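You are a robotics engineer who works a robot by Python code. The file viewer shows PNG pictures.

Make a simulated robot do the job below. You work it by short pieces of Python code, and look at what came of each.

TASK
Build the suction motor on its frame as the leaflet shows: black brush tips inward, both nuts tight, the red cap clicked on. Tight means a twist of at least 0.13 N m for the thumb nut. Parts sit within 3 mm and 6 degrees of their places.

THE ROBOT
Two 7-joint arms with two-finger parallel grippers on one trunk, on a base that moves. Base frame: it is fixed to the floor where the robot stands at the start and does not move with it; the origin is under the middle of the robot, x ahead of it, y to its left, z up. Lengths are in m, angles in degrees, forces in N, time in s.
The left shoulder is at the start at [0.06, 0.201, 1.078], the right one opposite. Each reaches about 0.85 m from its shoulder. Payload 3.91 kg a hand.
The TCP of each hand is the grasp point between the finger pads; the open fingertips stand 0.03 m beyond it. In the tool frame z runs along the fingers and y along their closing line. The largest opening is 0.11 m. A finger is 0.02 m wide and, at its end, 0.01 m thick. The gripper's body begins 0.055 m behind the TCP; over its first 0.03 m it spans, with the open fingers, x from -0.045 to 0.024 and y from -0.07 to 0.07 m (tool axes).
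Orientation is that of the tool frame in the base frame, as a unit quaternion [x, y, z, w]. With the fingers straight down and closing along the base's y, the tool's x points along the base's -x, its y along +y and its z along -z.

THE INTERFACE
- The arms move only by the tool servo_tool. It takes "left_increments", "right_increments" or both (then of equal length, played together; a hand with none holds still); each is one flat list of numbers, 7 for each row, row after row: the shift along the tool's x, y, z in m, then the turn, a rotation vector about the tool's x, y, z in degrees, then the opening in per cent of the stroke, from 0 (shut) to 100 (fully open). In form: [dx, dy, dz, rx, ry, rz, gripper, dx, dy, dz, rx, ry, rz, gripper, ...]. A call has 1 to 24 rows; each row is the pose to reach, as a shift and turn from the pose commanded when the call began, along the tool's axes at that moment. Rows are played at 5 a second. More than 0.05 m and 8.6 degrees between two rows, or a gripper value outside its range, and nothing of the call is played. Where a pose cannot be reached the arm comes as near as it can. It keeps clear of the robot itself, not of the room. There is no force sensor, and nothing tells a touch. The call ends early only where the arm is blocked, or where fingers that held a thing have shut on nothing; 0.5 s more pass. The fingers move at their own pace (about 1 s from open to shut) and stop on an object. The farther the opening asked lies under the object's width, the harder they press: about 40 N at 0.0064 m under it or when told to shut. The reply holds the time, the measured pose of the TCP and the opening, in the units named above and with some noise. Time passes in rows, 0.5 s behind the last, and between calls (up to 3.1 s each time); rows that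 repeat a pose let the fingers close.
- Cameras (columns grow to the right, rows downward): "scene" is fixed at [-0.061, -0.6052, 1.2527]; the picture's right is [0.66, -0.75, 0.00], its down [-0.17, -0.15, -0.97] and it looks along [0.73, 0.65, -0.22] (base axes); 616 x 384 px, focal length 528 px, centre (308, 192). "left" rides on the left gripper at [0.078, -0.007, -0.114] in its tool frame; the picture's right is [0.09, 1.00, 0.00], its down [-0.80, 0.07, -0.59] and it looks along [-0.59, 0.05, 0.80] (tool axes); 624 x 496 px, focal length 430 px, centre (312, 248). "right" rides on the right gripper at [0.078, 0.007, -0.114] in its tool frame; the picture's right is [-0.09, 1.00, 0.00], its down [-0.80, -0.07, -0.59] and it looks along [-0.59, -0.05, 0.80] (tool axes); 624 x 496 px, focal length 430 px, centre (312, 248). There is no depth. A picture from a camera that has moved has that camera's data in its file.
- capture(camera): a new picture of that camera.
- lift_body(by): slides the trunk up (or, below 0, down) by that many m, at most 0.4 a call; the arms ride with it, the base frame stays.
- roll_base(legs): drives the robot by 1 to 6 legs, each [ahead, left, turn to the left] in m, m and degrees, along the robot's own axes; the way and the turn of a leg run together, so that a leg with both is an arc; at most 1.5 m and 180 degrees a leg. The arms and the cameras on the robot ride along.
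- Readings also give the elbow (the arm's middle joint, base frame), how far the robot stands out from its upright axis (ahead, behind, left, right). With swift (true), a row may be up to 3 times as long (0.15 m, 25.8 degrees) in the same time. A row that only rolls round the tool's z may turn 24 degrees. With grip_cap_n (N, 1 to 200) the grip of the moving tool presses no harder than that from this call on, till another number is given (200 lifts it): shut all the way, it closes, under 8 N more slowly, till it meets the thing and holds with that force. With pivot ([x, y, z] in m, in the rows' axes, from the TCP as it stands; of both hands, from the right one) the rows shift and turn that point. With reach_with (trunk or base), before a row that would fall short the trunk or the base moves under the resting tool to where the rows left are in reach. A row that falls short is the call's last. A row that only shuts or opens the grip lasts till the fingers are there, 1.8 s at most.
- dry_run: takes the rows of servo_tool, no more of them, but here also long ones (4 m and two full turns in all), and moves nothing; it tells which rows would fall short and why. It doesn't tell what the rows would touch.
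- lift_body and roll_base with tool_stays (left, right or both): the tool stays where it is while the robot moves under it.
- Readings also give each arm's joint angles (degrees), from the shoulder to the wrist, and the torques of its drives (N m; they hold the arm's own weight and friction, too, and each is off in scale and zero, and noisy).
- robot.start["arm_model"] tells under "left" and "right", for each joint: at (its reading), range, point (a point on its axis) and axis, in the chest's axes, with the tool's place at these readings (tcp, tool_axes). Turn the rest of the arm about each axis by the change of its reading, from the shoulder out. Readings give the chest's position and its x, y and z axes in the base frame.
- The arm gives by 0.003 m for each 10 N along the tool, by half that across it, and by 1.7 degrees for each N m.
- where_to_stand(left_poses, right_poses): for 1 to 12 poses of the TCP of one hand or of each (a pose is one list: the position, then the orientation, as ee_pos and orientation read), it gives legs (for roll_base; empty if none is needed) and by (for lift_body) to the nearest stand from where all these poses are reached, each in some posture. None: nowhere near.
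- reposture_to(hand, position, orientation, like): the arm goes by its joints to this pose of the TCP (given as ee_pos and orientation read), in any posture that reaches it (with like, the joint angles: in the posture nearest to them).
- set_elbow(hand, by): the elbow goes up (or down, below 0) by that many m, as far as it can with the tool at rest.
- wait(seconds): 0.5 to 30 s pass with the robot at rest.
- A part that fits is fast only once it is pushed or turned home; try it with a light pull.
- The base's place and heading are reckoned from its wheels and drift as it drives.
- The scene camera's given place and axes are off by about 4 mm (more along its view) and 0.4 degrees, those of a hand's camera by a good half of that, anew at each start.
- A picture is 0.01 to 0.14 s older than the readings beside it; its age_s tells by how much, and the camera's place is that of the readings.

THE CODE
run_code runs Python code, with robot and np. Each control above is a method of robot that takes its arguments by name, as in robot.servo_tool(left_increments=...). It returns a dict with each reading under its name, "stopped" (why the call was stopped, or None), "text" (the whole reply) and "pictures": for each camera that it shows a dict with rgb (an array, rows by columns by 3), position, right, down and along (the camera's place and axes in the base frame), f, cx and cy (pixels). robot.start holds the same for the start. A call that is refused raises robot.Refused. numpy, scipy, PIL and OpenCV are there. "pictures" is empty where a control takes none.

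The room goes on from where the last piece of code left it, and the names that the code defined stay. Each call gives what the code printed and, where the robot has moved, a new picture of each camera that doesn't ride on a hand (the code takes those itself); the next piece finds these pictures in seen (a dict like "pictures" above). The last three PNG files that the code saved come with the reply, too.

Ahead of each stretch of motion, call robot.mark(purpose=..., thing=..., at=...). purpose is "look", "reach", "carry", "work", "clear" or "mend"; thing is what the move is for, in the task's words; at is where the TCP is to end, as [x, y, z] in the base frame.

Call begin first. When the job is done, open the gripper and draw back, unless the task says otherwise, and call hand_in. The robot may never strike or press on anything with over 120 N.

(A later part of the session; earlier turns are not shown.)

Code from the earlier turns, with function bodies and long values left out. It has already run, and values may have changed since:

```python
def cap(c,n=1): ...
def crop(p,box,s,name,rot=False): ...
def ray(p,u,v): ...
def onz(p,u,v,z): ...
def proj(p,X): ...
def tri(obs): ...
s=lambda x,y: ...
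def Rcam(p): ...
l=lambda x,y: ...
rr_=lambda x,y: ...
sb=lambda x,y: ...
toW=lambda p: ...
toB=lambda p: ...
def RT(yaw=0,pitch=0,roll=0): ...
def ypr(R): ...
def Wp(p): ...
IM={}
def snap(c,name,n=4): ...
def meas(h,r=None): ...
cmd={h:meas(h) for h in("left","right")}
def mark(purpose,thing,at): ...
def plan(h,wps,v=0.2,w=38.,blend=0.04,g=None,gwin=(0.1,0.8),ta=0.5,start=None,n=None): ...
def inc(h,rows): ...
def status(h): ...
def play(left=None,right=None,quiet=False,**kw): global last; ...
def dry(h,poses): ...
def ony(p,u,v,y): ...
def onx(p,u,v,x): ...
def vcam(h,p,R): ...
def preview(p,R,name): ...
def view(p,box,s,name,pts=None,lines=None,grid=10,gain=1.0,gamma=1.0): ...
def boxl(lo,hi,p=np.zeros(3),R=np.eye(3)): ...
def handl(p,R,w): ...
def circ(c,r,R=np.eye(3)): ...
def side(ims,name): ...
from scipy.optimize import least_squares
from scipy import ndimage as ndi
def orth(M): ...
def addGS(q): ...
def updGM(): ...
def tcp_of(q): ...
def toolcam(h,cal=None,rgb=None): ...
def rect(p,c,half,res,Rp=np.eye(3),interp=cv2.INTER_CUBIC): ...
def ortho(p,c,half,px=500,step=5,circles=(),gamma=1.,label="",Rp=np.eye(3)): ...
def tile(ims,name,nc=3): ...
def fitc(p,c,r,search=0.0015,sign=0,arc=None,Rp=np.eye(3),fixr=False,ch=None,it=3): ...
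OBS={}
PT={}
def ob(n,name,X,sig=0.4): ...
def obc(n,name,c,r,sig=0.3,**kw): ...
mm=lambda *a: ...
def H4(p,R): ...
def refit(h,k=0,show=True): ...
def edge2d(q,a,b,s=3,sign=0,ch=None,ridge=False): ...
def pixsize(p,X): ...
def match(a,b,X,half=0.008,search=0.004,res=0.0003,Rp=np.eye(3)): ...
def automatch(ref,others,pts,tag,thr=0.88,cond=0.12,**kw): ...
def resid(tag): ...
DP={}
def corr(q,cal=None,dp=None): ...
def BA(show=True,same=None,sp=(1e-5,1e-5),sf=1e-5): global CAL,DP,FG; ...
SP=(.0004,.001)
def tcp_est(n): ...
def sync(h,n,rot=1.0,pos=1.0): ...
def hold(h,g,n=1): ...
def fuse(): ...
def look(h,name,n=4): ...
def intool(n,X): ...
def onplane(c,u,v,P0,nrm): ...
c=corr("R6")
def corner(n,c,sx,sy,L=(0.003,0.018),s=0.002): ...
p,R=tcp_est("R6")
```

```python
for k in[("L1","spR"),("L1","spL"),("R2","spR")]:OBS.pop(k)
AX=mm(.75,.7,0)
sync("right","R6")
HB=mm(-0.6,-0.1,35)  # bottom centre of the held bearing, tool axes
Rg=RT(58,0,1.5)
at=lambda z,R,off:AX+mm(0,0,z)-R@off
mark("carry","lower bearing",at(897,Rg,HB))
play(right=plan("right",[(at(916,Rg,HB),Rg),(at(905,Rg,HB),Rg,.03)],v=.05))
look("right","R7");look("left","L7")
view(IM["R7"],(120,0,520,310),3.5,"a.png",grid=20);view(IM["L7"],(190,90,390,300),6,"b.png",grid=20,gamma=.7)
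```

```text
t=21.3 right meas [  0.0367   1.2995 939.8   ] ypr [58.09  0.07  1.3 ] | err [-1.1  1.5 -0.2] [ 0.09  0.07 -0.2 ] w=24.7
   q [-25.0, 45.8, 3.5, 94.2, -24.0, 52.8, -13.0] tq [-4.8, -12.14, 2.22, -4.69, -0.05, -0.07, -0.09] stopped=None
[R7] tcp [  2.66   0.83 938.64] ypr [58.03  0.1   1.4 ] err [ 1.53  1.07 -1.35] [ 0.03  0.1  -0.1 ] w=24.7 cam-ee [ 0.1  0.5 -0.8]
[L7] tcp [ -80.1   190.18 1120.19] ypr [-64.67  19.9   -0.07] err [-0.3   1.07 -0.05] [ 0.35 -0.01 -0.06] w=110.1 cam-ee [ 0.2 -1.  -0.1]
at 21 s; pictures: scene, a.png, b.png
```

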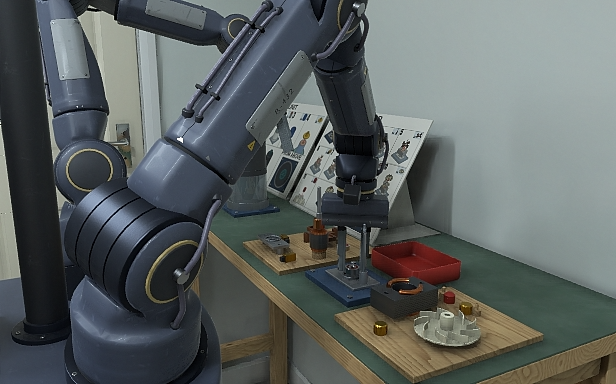

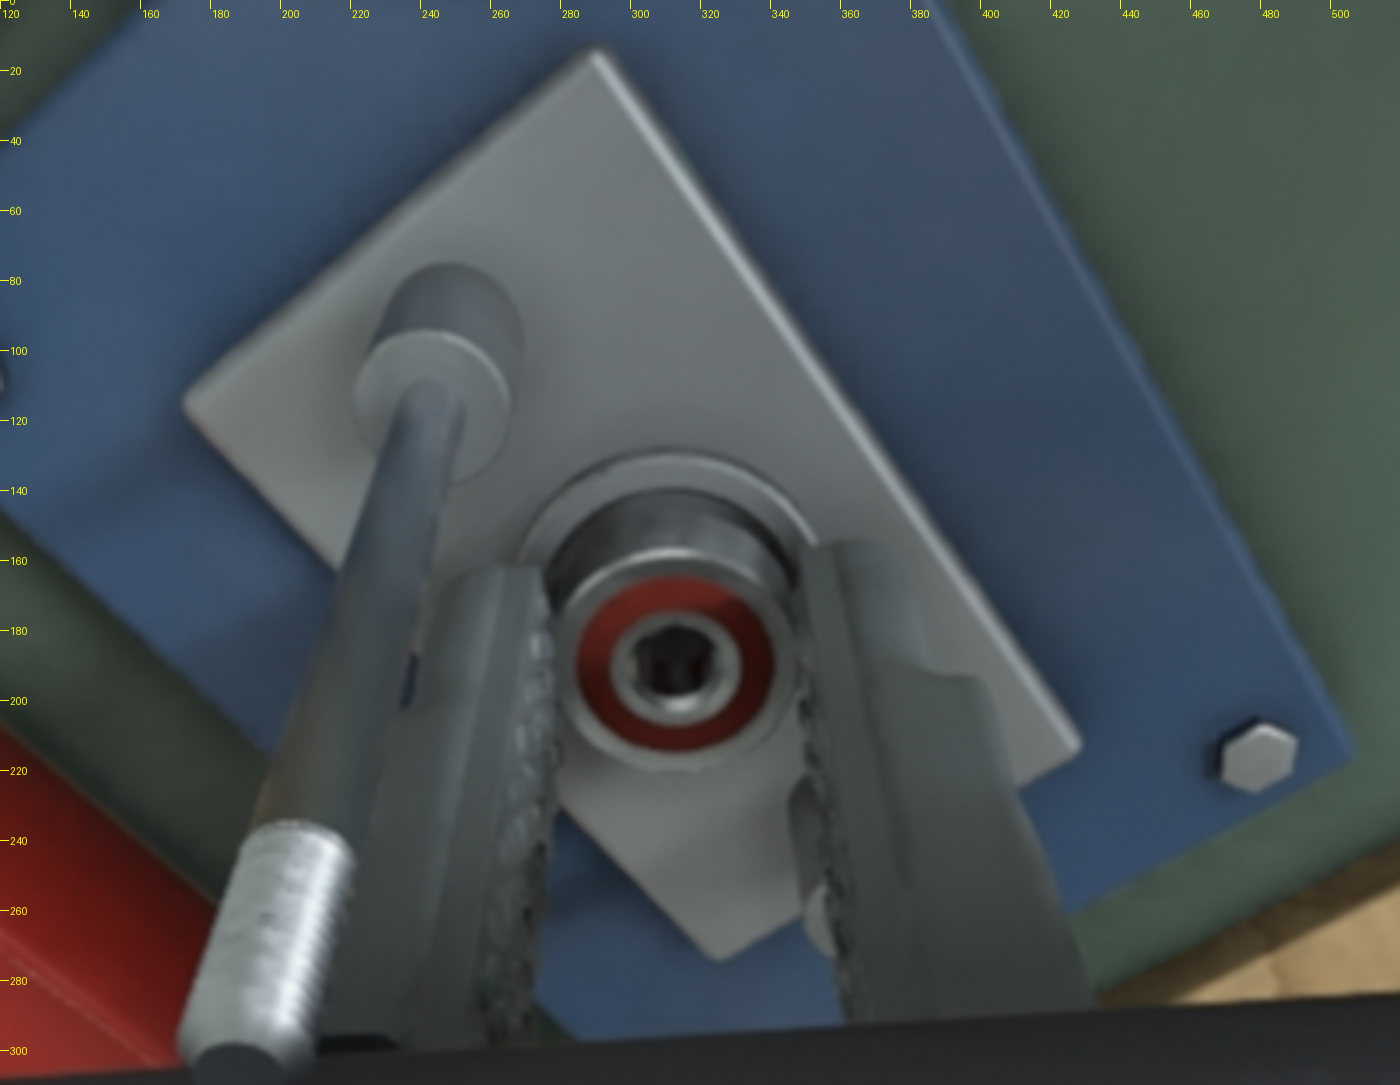

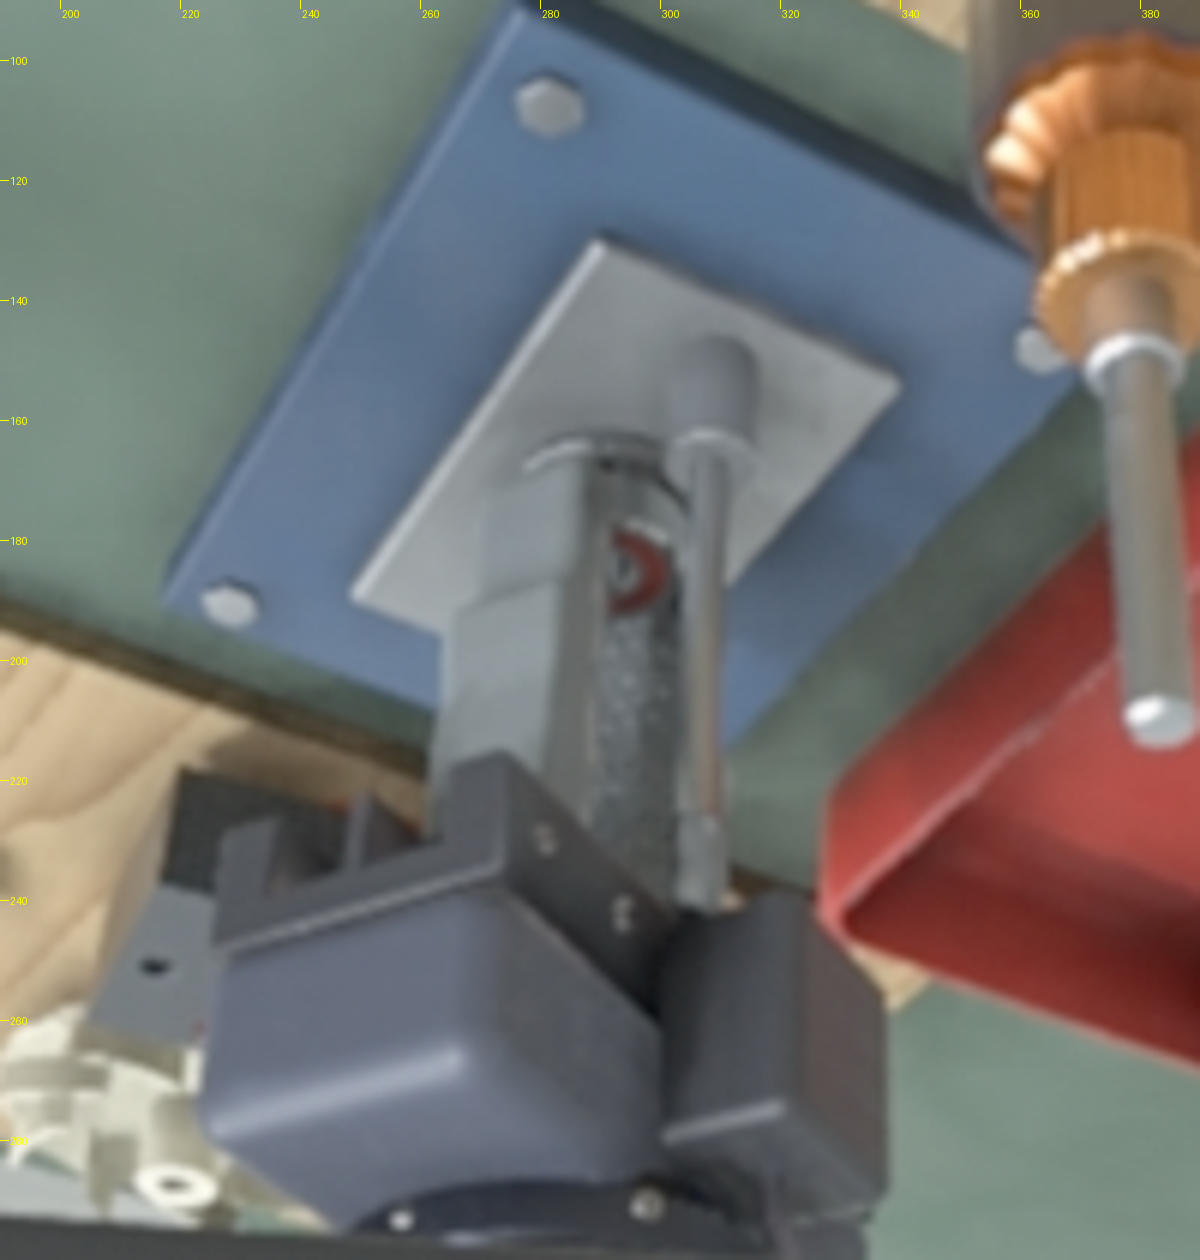

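```python
CS={"1":(-1,-1),"2":(-1,1),"3":(1,-1),"4":(1,1)}
def obcorners(n,ks,**kw):
    for k in ks:
        X=corner(n,PT["p"+k],*CS[k],**kw);ob(n,"p"+k,X,.5);print(n,"p"+k,((X-PT["p"+k])*1000).round(1))
def localize(n,show=True):
    o=[(PT[k],v) for (m,k),v in OBS.items() if m==n and k in PT];X=np.array([a for a,b in o]);U=np.array([b for a,b in o])
    so=least_squares(lambda x:np.r_[((proj(corr(n,None,{n:x}),X)-U[:,:2])/U[:,2:]).ravel(),x/np.repeat([.0005,.0009],3)],np.zeros(6),x_scale=1e-3,loss='soft_l1',f_scale=2)
    DP[n]=so.x;p,R=tcp_est(n)
    if show:print(f"<{n}> tcp {(p*1000).round(2)} ypr {ypr(R).round(2)} dp {(so.x*1000).round(2)} res {so.fun[:-6].round(1)}")
    return p,R
obcorners("R7","1234",L=(.002,.008),s=.0025);obc("R7","b2",PT["b2"],.0046,sign=-1,search=.002,sig=.5)
obc("R7","spR",PT["spR"],.0067,sign=-1,arc=[(160,330)],search=.0015,fixr=True,sig=.6)
p,R=localize("R7")
f=fitc(corr("R7"),p+R@mm(-.6,0,25.1),.0102,sign=1,ch=[-1,1,1],Rp=R);print(f,intool("R7",f[0])*1000)
print("bottom",(p+R@HB)*1000,"rod",intool("R7",mm(.7,36.8,1002))*1000,intool("R7",mm(.7,-35.2,1002))*1000)
print(fitc(corr("R7"),AX+mm(0,0,901),.017,sign=-1,arc=[(185,290)],fixr=True))
```

```text
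R7 p1 [2.1 0.9 0. ]
R7 p2 [1.6 0.3 0. ]
R7 p3 [1.8 0.4 0. ]
R7 p4 [ 1.4 -0.1  0. ]
R7 b2 [-41.5   64.86 894.56] r=4.58 e=0.12 ok=1.00
R7 spR [  2.18 -34.97 919.23] r=6.70 e=0.06 ok=1.00
<R7> tcp [  0.95   0.33 938.9 ] ypr [58.03  0.08  1.42] dp [ 1.03 -0.95 -1.04  0.36  0.27  0.27] res [-0.  -4.2 -0.6  0.3  0.9 -0.5  0.1  1.5 -0.2 -0.2  0.3  1.2]
(array([0.0008, 0.0013, 0.9138]), np.float64(0.010234674291770616), np.float64(0.02928713427420484), np.float64(1.0)) [-0.6852 -0.0246 25.1   ]
bottom [  0.6429   1.2852 903.9135] rod [-30.8888  21.079  -62.5515] [ 30.1897 -17.0308 -63.5773]
(array([0.0004, 0.0004, 0.901 ]), 0.017, np.float64(0.031055793072963522), np.float64(1.0))
at 21 s; pictures: none, as the robot has not moved
```

```python
def shift(h,d,v=0.03,R=None,**kw):
    return play(**{h:plan(h,[(cmd[h][0]+np.array(d),R)],v=v,ta=.3)},**kw)
p0=cmd["right"][0]
play(right=plan("right",[(p0+mm(.1,-.6,-1.5),None),(p0+mm(.1,-.6,-7.6),None)],v=.015,blend=.001,ta=.3))
look("right","R8");look("left","L8")
obcorners("R8","1234",L=(.002,.008),s=.0025);obc("R8","b2",PT["b2"],.0046,sign=-1,search=.002,sig=.5)
obc("R8","spR",PT["spR"],.0067,sign=-1,arc=[(160,330)],search=.0018,fixr=True,sig=.6)
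p,R=localize("R8")
f=fitc(corr("R8"),p+R@mm(-.6,0,25.1),.0102,sign=1,ch=[-1,1,1],Rp=R);print(f,intool("R8",f[0])*1000)
tile([view(IM["R8"],(220,100,400,260),4.5,None,grid=20),view(IM["L8"],(240,140,350,280),5.2,None,grid=20,gamma=.7)],"a.png",2)
```

```text
t=22.5 right meas [ -0.6451   1.6804 934.4   ] ypr [58.09  0.07  1.3 ] | err [-1.9  2.5  2. ] [ 0.09  0.07 -0.2 ] w=24.7
   q [-24.9, 46.4, 3.3, 94.6, -24.3, 51.8, -12.8] tq [-5.0, -12.25, 2.28, -4.12, 0.04, -0.03, -0.06] stopped=None
[R8] tcp [  1.79   0.72 933.  ] ypr [58.03  0.07  1.39] err [0.57 1.56 0.61] [ 0.03  0.07 -0.11] w=24.7 cam-ee [-0.2 -0.4 -1.1]
[L8] tcp [ -80.13  190.1  1120.18] ypr [-64.67  19.9   -0.07] err [-0.32  1.   -0.06] [ 0.35 -0.01 -0.05] w=110.1 cam-ee [ 0.3 -0.9 -0.1]
R8 p1 [1.5 1.4 0. ]
R8 p2 [1.1 1.1 0. ]
R8 p3 [1.3 0.9 0. ]
R8 p4 [1.1 0.7 0. ]
R8 b2 [-42.17  65.72 894.56] r=4.59 e=0.12 ok=1.00
R8 spR [  1.75 -34.55 919.23] r=6.70 e=0.06 ok=1.00
<R8> tcp [  0.66  -0.19 932.88] ypr [58.03  0.05  1.39] dp [ 0.36 -1.14 -0.74  0.45 -0.04  0.04] res [ 0.  -4.1 -0.5  0.1  0.2 -0.2  0.4  1.2 -0.7 -0.3  0.7  1.5]
(array([0.0005, 0.0007, 0.9078]), np.float64(0.0102319435816915), np.float64(0.02735573429938666), np.float64(1.0)) [-0.7036 -0.0232 25.1   ]
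at 23 s; pictures: scene, a.png
```

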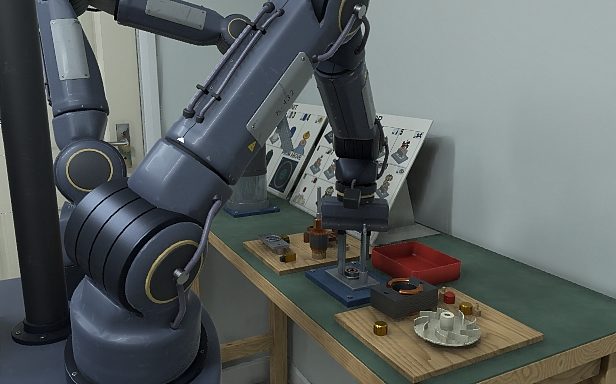

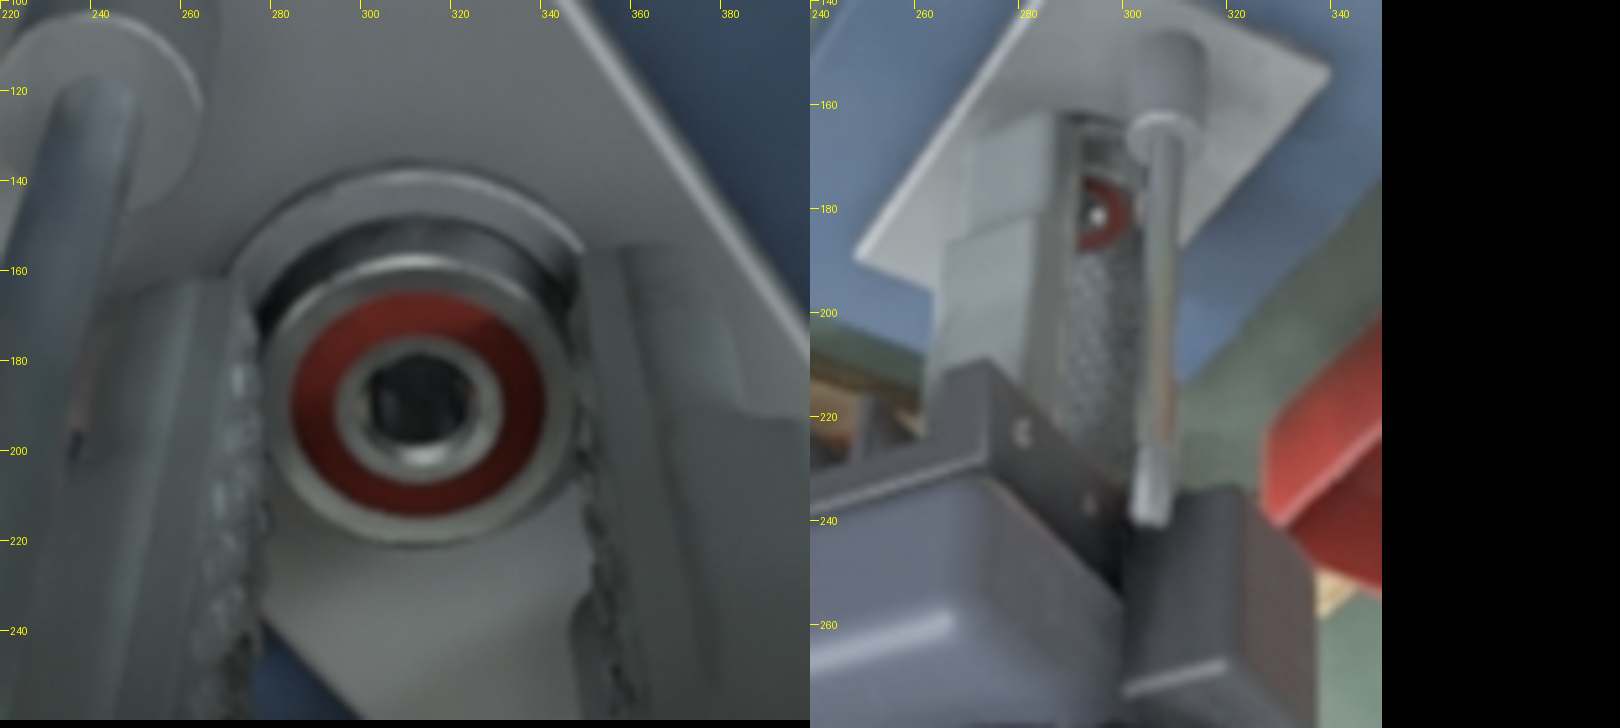

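```python
mark("work","lower bearing",cmd["right"][0]-mm(0,0,2))
shift("right",mm(0,0,-2.0),v=.01)
look("right","R9")
obcorners("R9","234",L=(.002,.008),s=.0025);obc("R9","b2",PT["b2"],.0046,sign=-1,search=.002,sig=.5)
obc("R9","spR",PT["spR"],.0067,sign=-1,arc=[(160,330)],search=.0018,fixr=True,sig=.6)
p,R=localize("R9")
f=fitc(corr("R9"),p+R@mm(-.6,0,25.1),.0102,sign=1,ch=[-1,1,1],Rp=R);print(f,intool("R9",f[0])*1000)
mark("clear","lower bearing",cmd["right"][0]+mm(0,0,35))
play(right=hold("right",0.034))
p0=cmd["right"][0]
play(right=plan("right",[(p0+mm(0,0,35),None)],v=.07,ta=.4))
look("right","R10");look("left","L10");snap("scene","S10")
obcorners("R10","13",L=(.002,.008),s=.0025);obc("R10","b2",PT["b2"],.0046,sign=-1,search=.002,sig=.5)
obc("R10","spR",PT["spR"],.0067,sign=-1,arc=[(160,330)],search=.0018,fixr=True,sig=.6)
p,R=localize("R10")
print(fitc(corr("R10"),AX+mm(0,0,907),.0102,sign=1,ch=[-1,1,1]))
tile([view(IM["R10"],(220,60,400,220),4.5,None,grid=20),view(IM["L10"],(240,140,350,280),5.2,None,grid=20,gamma=.7)],"a.png",2)
```

```text
t=23.2 right meas [ -0.5159   1.6229 934.4   ] ypr [58.09  0.15  1.52] | err [-1.7  2.5  4. ] [0.09 0.15 0.02] w=24.7
   q [-24.9, 46.4, 3.3, 94.5, -24.3, 51.8, -12.9] tq [-3.8, -9.65, 1.51, -3.8, -0.2, -0.31, -0.11] stopped=None
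[R9] tcp [  1.95   0.63 932.91] ypr [58.05  0.12  1.47] err [0.72 1.47 2.52] [ 0.05  0.12 -0.03] w=24.7 cam-ee [-0.1 -0.4 -1. ]
R9 p2 [0.9 1.2 0. ]
R9 p3 [1.3 0.9 0. ]
R9 p4 [1.  0.7 0. ]
R9 b2 [-42.23  65.84 894.56] r=4.60 e=0.12 ok=1.00
R9 spR [  1.69 -34.58 919.23] r=6.70 e=0.07 ok=1.00
<R9> tcp [  1.05  -0.06 932.45] ypr [58.05  0.1   1.47] dp [ 0.28 -1.1  -0.27  0.43  0.04 -0.1 ] res [-0.4 -0.4 -0.3 -1.3  0.5  1.3 -0.  -0.8  0.5  0.8]
(array([0.0009, 0.0009, 0.9074]), np.float64(0.010231825819643266), np.float64(0.028316369738591758), np.float64(1.0)) [-0.7017 -0.0128 25.1   ]
t=24.0 right meas [ -0.4876   0.9911 930.2   ] ypr [58.2  -0.07  1.59] | err [-1.7  1.8 -0.2] [ 0.2  -0.07  0.09] w=34.4
   q [-24.8, 46.7, 3.2, 94.5, -24.3, 51.6, -12.9] tq [-4.28, -13.19, 1.91, -4.54, -0.2, -0.17, -0.11] stopped=None
STOPPED time: 25.0
left_ee_pos: [0.6283, 0.1206, 1.12]
left_orientation: [0.67, 0.722, -0.118, 0.127]
left_width: 0.1101
left_joint angles: [-8.3, -2.3, -1.0, 111.0, -3.3, 63.4, -58.0]
left_joint torques: [-1.1, -4.45, 2.11, -7.03, 0.22, -0.21, -0.04]
left_elbow: [0.3701, 0.3577, 1.3938]
right_ee_pos: [0.6357, -0.0881, 0.9498]
right_orientation: [-0.318, 0.948, 0.011, -0.004]
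right_width: 0.0337
right_joint angles: [-25.2, 44.6, 3.8, 93.9, -23.7, 54.3, -13.4]
right_joint torques: [-5.28, -12.59, 2.64, -4.79, 0.12, 0.1, -0.06]
right_elbow: [0.4077, -0.1994, 1.3366]
right joints allow a turn about the tool's z of: [250.0, -180.0]
trunk travel left (down, up): [-0.522, 0.068]
robot x, y, heading: [0.2147, 0.0773, -20.7]
stands out: [0.513, 0.287, 0.387, 0.294]
chest position: [0.2175, 0.0763, 1.0756]
chest axes: [[0.9356, -0.3529, -0.0016], [0.3529, 0.9356, -0.0006], [0.0017, 0.0, 1.0]]
stopped in row 3 (right hand): the held thing left the tool; the commanded pose is now the measured one
t=25.0 right meas [  0.6893   0.1575 949.8   ] ypr [58.09 -0.03  1.34] | err [ -0.5   1.  -15.6] [ 0.09 -0.03 -0.16] w=33.7
   q [-25.2, 44.6, 3.8, 93.9, -23.7, 54.3, -13.4] tq [-5.28, -12.59, 2.64, -4.79, 0.12, 0.1, -0.06] stopped=stopped in row 3 (right hand): the held thing left the tool; the commanded pose is now the measured one
[R10] tcp [  2.85  -0.58 948.56] ypr [58.08  0.07  1.32] err [  1.62   0.26 -16.83] [ 0.08  0.07 -0.18] w=33.7 cam-ee [-0.6  0.1 -0.4]
[L10] tcp [ -80.03  190.08 1120.18] ypr [-64.67  19.9   -0.07] err [-0.22  0.98 -0.06] [ 0.35 -0.01 -0.06] w=110.1 cam-ee [ 0.2 -0.8 -0. ]
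R10 p1 [1.7 1.  0. ]
R10 p3 [1.2 0.6 0. ]
R10 b2 [-41.86  64.62 894.56] r=4.57 e=0.12 ok=1.00
R10 spR [  1.7  -34.91 919.23] r=6.70 e=0.03 ok=1.00
<R10> tcp [  1.47  -1.25 949.17] ypr [58.08  0.04  1.34] dp [ 0.67 -0.68 -1.28  0.5   0.26  0.21] res [ 0.2 -3.4  0.1 -0.1 -0.   0.5  0.2  1.6]
(array([0.0008, 0.0008, 0.907 ]), np.float64(0.01026202892832092), np.float64(0.02787469549923264), np.float64(1.0))
at 25 s; pictures: scene, a.png
```

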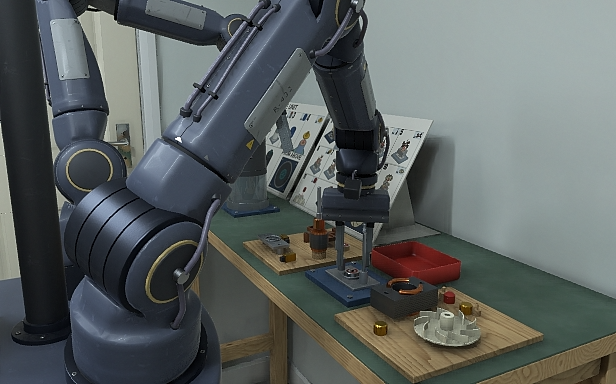

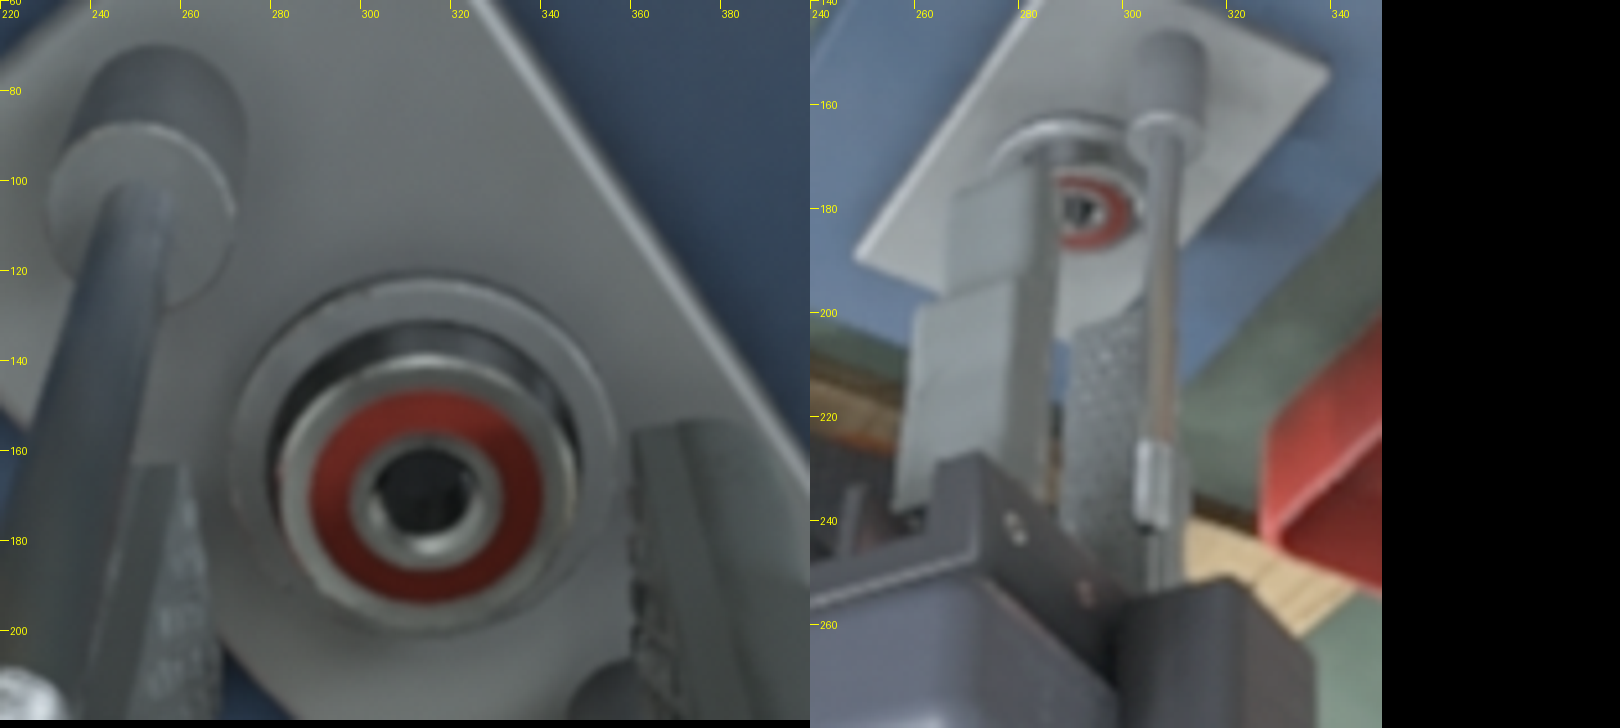

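```python
sync("right","R10")
PT["brg1"]=mm(.8,.8,907)
ST=(PT["st1"]+PT["st2"])/2;d=PT["st2"]-PT["st1"];sy=np.degrees(np.arctan2(d[1],d[0]));print(ST,sy)
mark("reach","stator",[ST[0],ST[1],.9374])
play(right=plan("right",[(mm(2,-1,1052),RT(64)),(mm(9.7,-134.3,1052),RT(90+sy)),(mm(9.7,-134.3,972),None,.14)],blend=[.025,.05],g=.106,gwin=(.4,1)))
look("right","R11")
c=corr("R11")
for k in("st1","st2"):print(fitc(c,PT[k],.0035,sign=1,search=.002),PT[k])
view(IM["R11"],(0,0,624,330),2.4,"a.png",grid=20,gamma=.8)
```

```text
[ 0.0097 -0.1343  0.9254] 4.313729078761069
t=27.8 right meas [   8.7071 -134.2998  972.9   ] ypr [94.49 -0.14 -0.18] | err [-1.   0.   0.9] [ 0.17 -0.14 -0.18] w=106.0
   q [-7.0, 32.2, 8.2, 101.0, -29.3, 55.8, -61.4] tq [-4.24, -11.0, 2.65, -4.35, -0.03, -0.13, -0.09] stopped=None
[R11] tcp [  11.06 -134.59  972.34] ypr [94.45 -0.13 -0.13] err [ 1.36 -0.29  0.34] [ 0.14 -0.13 -0.13] w=106.0 cam-ee [-0.2  0.9  0.8]
(array([-0.0254, -0.1374,  0.9254]), np.float64(0.0034425285252042536), np.float64(0.036379642715170815), np.float64(1.0)) [-0.0261 -0.137   0.9254]
(array([ 0.0462, -0.1322,  0.9254]), np.float64(0.0033853918945473695), np.float64(0.07353305632006166), np.float64(1.0)) [ 0.0455 -0.1316  0.9254]
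at 28 s; pictures: scene, a.png
```

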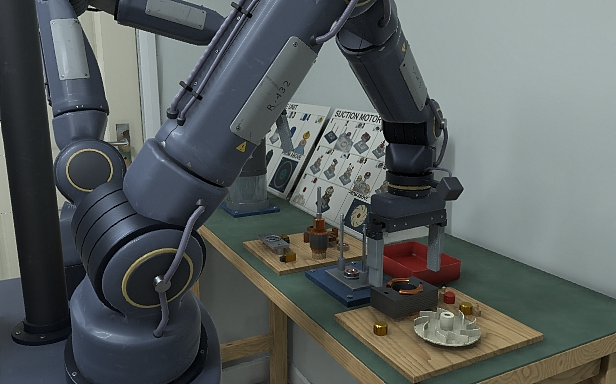

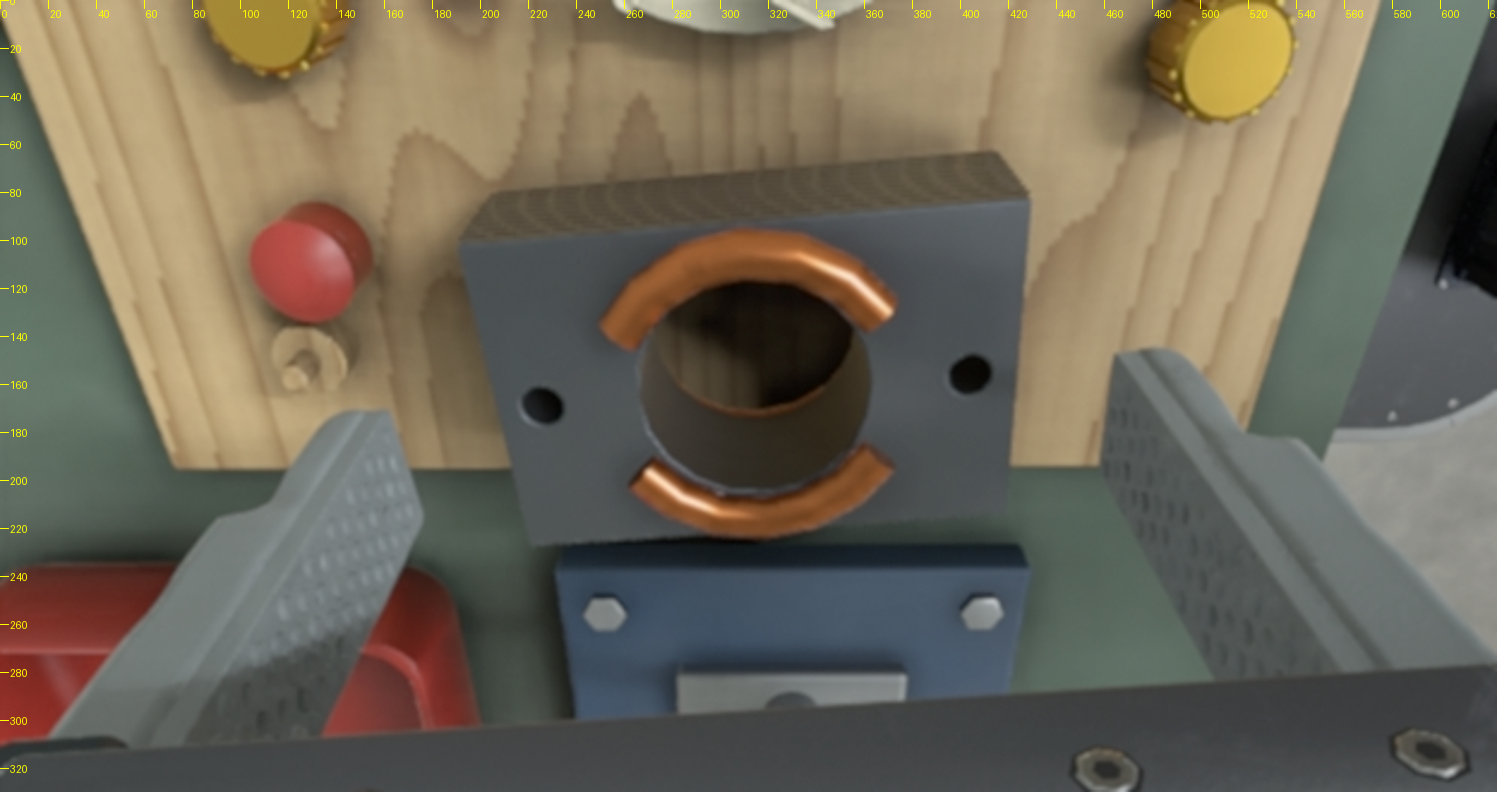

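```python
for k in("st1","st2"):obc("R11",k,PT[k],.0035,sign=1,search=.002)
for k in("b1","b3"):obc("R11",k,PT[k],.0046,sign=-1,search=.002,sig=.4)
p,R=localize("R11");sync("right","R11",rot=.5)
play(right=plan("right",[(mm(9.7,-134.3,938),RT(90+sy))],v=.07,ta=.4))
p,R=look("right","R12");c=corr("R12")
hs=[fitc(c,PT[k],.0035,sign=1,search=.002) for k in("st1","st2")]
for f in hs:print(f,intool("R12",f[0])*1000)
m=intool("R12",(hs[0][0]+hs[1][0])/2)
view(IM["R12"],(0,0,624,330),2,"a.png",grid=20,gamma=.8)
if all(f[2]<.12 and f[3]>.9 for f in hs) and abs(m[0])<.002 and abs(m[1])<.002:
    play(right=hold("right",0.0),grip_cap_n=60)
    p,R=look("right","R13");c=corr("R13")
    for k in("st1","st2"):
        f=fitc(c,PT[k],.0035,sign=1,search=.002);print(f,intool("R13",f[0])*1000)
    view(IM["R13"],(0,0,624,330),2,"b.png",grid=20,gamma=.8)
```

```text
R11 st1 [ -25.39 -137.44  925.41] r=3.44 e=0.04 ok=1.00
R11 st2 [  46.2  -132.2   925.42] r=3.39 e=0.07 ok=1.00
R11 b1 [-42.47 -64.07 894.55] r=4.58 e=0.12 ok=1.00
R11 b3 [ 45.23 -64.29 894.57] r=4.69 e=0.08 ok=1.00
<R11> tcp [  10.37 -134.19  972.65] ypr [94.46 -0.09 -0.12] dp [ 0.66  0.41 -0.02 -0.61  0.24 -0.12] res [ 0.  -0.9  0.6  0.2 -0.4  0.6 -0.1  1.1]
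t=29.1 right meas [   8.8155 -133.187   939.5   ] ypr [94.49  0.02 -0.16] | err [-0.9  1.1  1.5] [ 0.17  0.02 -0.16] w=106.0
   q [-6.5, 35.9, 6.8, 102.7, -31.4, 50.3, -59.8] tq [-4.56, -11.28, 2.31, -3.93, -0.08, -0.08, -0.03] stopped=None
[R12] tcp [  10.7  -134.25  938.16] ypr [94.42 -0.03 -0.11] err [1.   0.05 0.16] [ 0.11 -0.03 -0.11] w=106.0 cam-ee [-1.  -0.6 -0.7]
(array([-0.0252, -0.1371,  0.9254]), np.float64(0.0034503367124447803), np.float64(0.043801753312250245), np.float64(1.0)) [ 0.0775 36.0147 12.6861]
(array([ 0.0467, -0.1319,  0.9254]), np.float64(0.003434397317237451), np.float64(0.07697379396184498), np.float64(1.0)) [  0.4506 -36.0107  12.8062]
t=30.3 right meas [   8.9588 -133.5605  939.2   ] ypr [94.26 -0.16 -0.02] | err [-0.7  0.7  1.2] [-0.05 -0.16 -0.02] w=87.4
   q [-6.6, 36.0, 6.7, 102.6, -31.3, 50.5, -59.7] tq [-5.16, -11.12, 3.34, -4.48, 0.16, -0.21, -0.08] stopped=None
[R13] tcp [  10.83 -134.6   937.85] ypr [94.2  -0.13  0.01] err [ 1.13 -0.3  -0.15] [-0.12 -0.13  0.01] w=87.4 cam-ee [-0.9 -0.5 -0.6]
(array([-0.0252, -0.137 ,  0.9254]), np.float64(0.0035404080679979333), np.float64(0.041356810554613), np.float64(1.0)) [-0.2771 36.0704 12.4452]
(array([ 0.0467, -0.1316,  0.9254]), np.float64(0.0034542729045707573), np.float64(0.10000888659956629), np.float64(1.0)) [ -0.434  -35.9945  12.4192]
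at 30 s; pictures: scene, a.png, b.png
```

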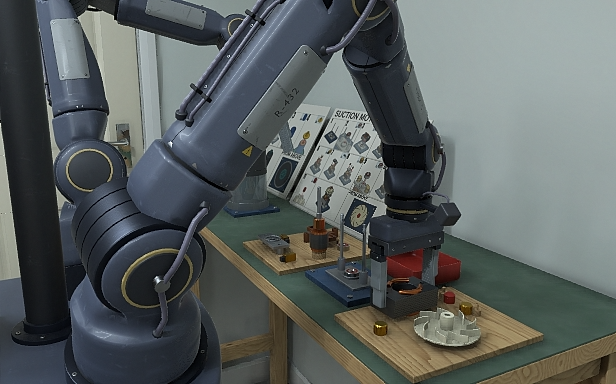

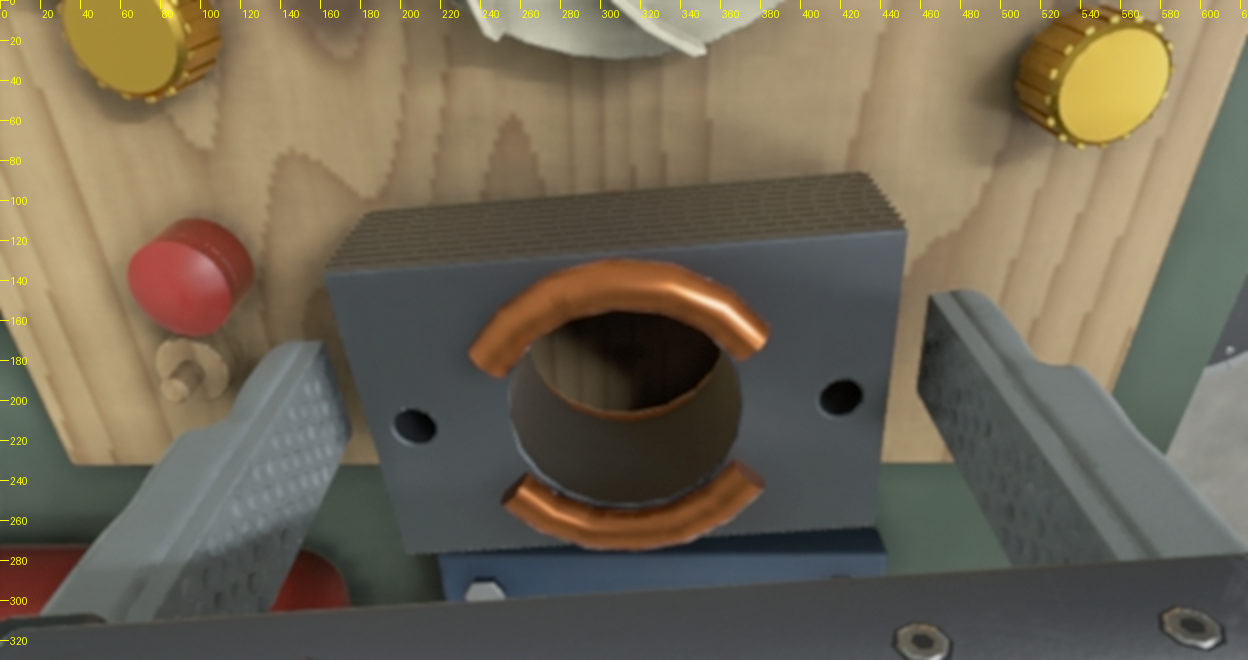

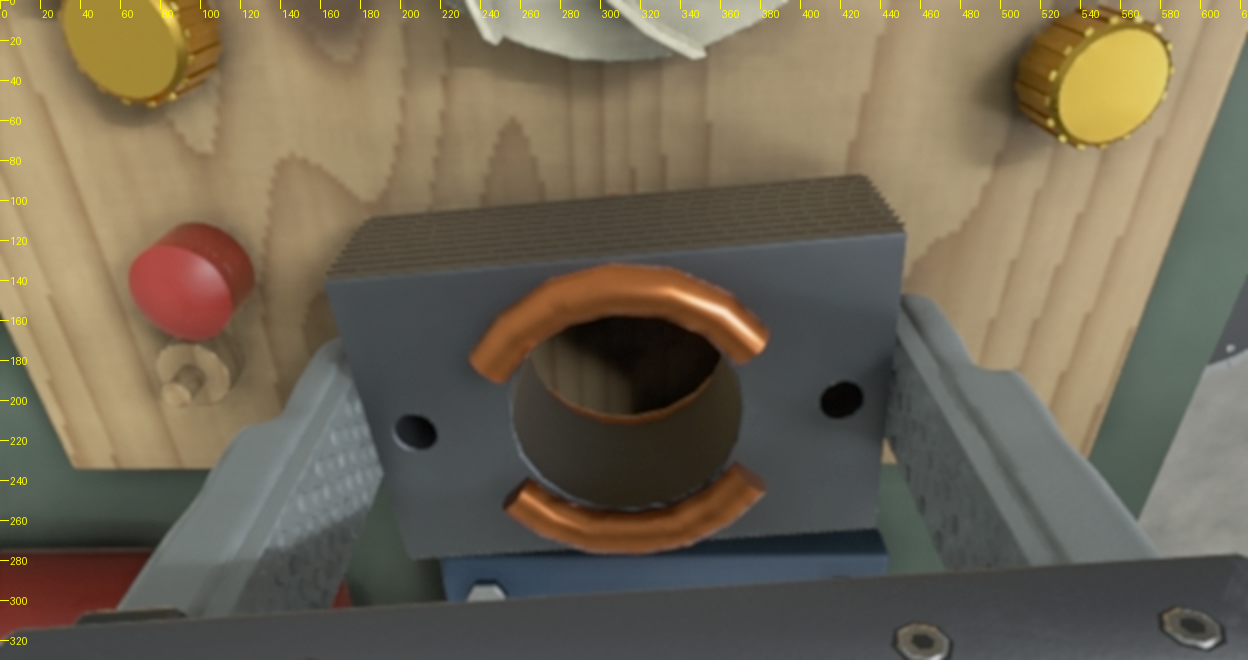

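```python
mark("carry","stator",mm(.4,.7,961.6))
play(right=plan("right",[(mm(9.7,-134.3,965),None,.12),(mm(8,-118,1078),RT(50)),(mm(.4,.7,1078),RT(0),.16),(mm(.4,.7,1053),None,.08)],blend=[.01,.055,.02]))
p,R=look("right","R14");look("left","L14");snap("scene","S14")
view(IM["R14"],(0,0,624,330),2.4,"a.png",grid=20,gamma=.8);view(IM["L14"],(190,130,390,305),6,"b.png",grid=20,gamma=.7);view(IM["S14"],(300,150,410,300),7,"c.png",gamma=.7)
```

```text
t=34.3 right meas [  -1.2269    1.2429 1052.5   ] ypr [-0.09 -0.08  0.45] | err [-1.6  0.5 -0.5] [-0.09 -0.08  0.45] w=87.4
   q [-35.5, 35.7, -4.5, 87.6, -15.2, 67.8, 39.2] tq [-4.53, -13.05, 2.08, -7.09, 0.02, 0.05, -0.12] stopped=None
[R14] tcp [   0.91    0.57 1051.86] ypr [-0.11 -0.05  0.44] err [ 0.51 -0.13 -1.14] [-0.11 -0.05  0.44] w=87.4 cam-ee [-0.3  0.2  0.7]
[L14] tcp [ -79.47  190.41 1120.03] ypr [-64.67  19.9   -0.07] err [ 0.34  1.31 -0.21] [ 0.35 -0.01 -0.06] w=110.1 cam-ee [-0.8 -1.2  0. ]
at 34 s; pictures: scene, a.png, b.png, c.png
```

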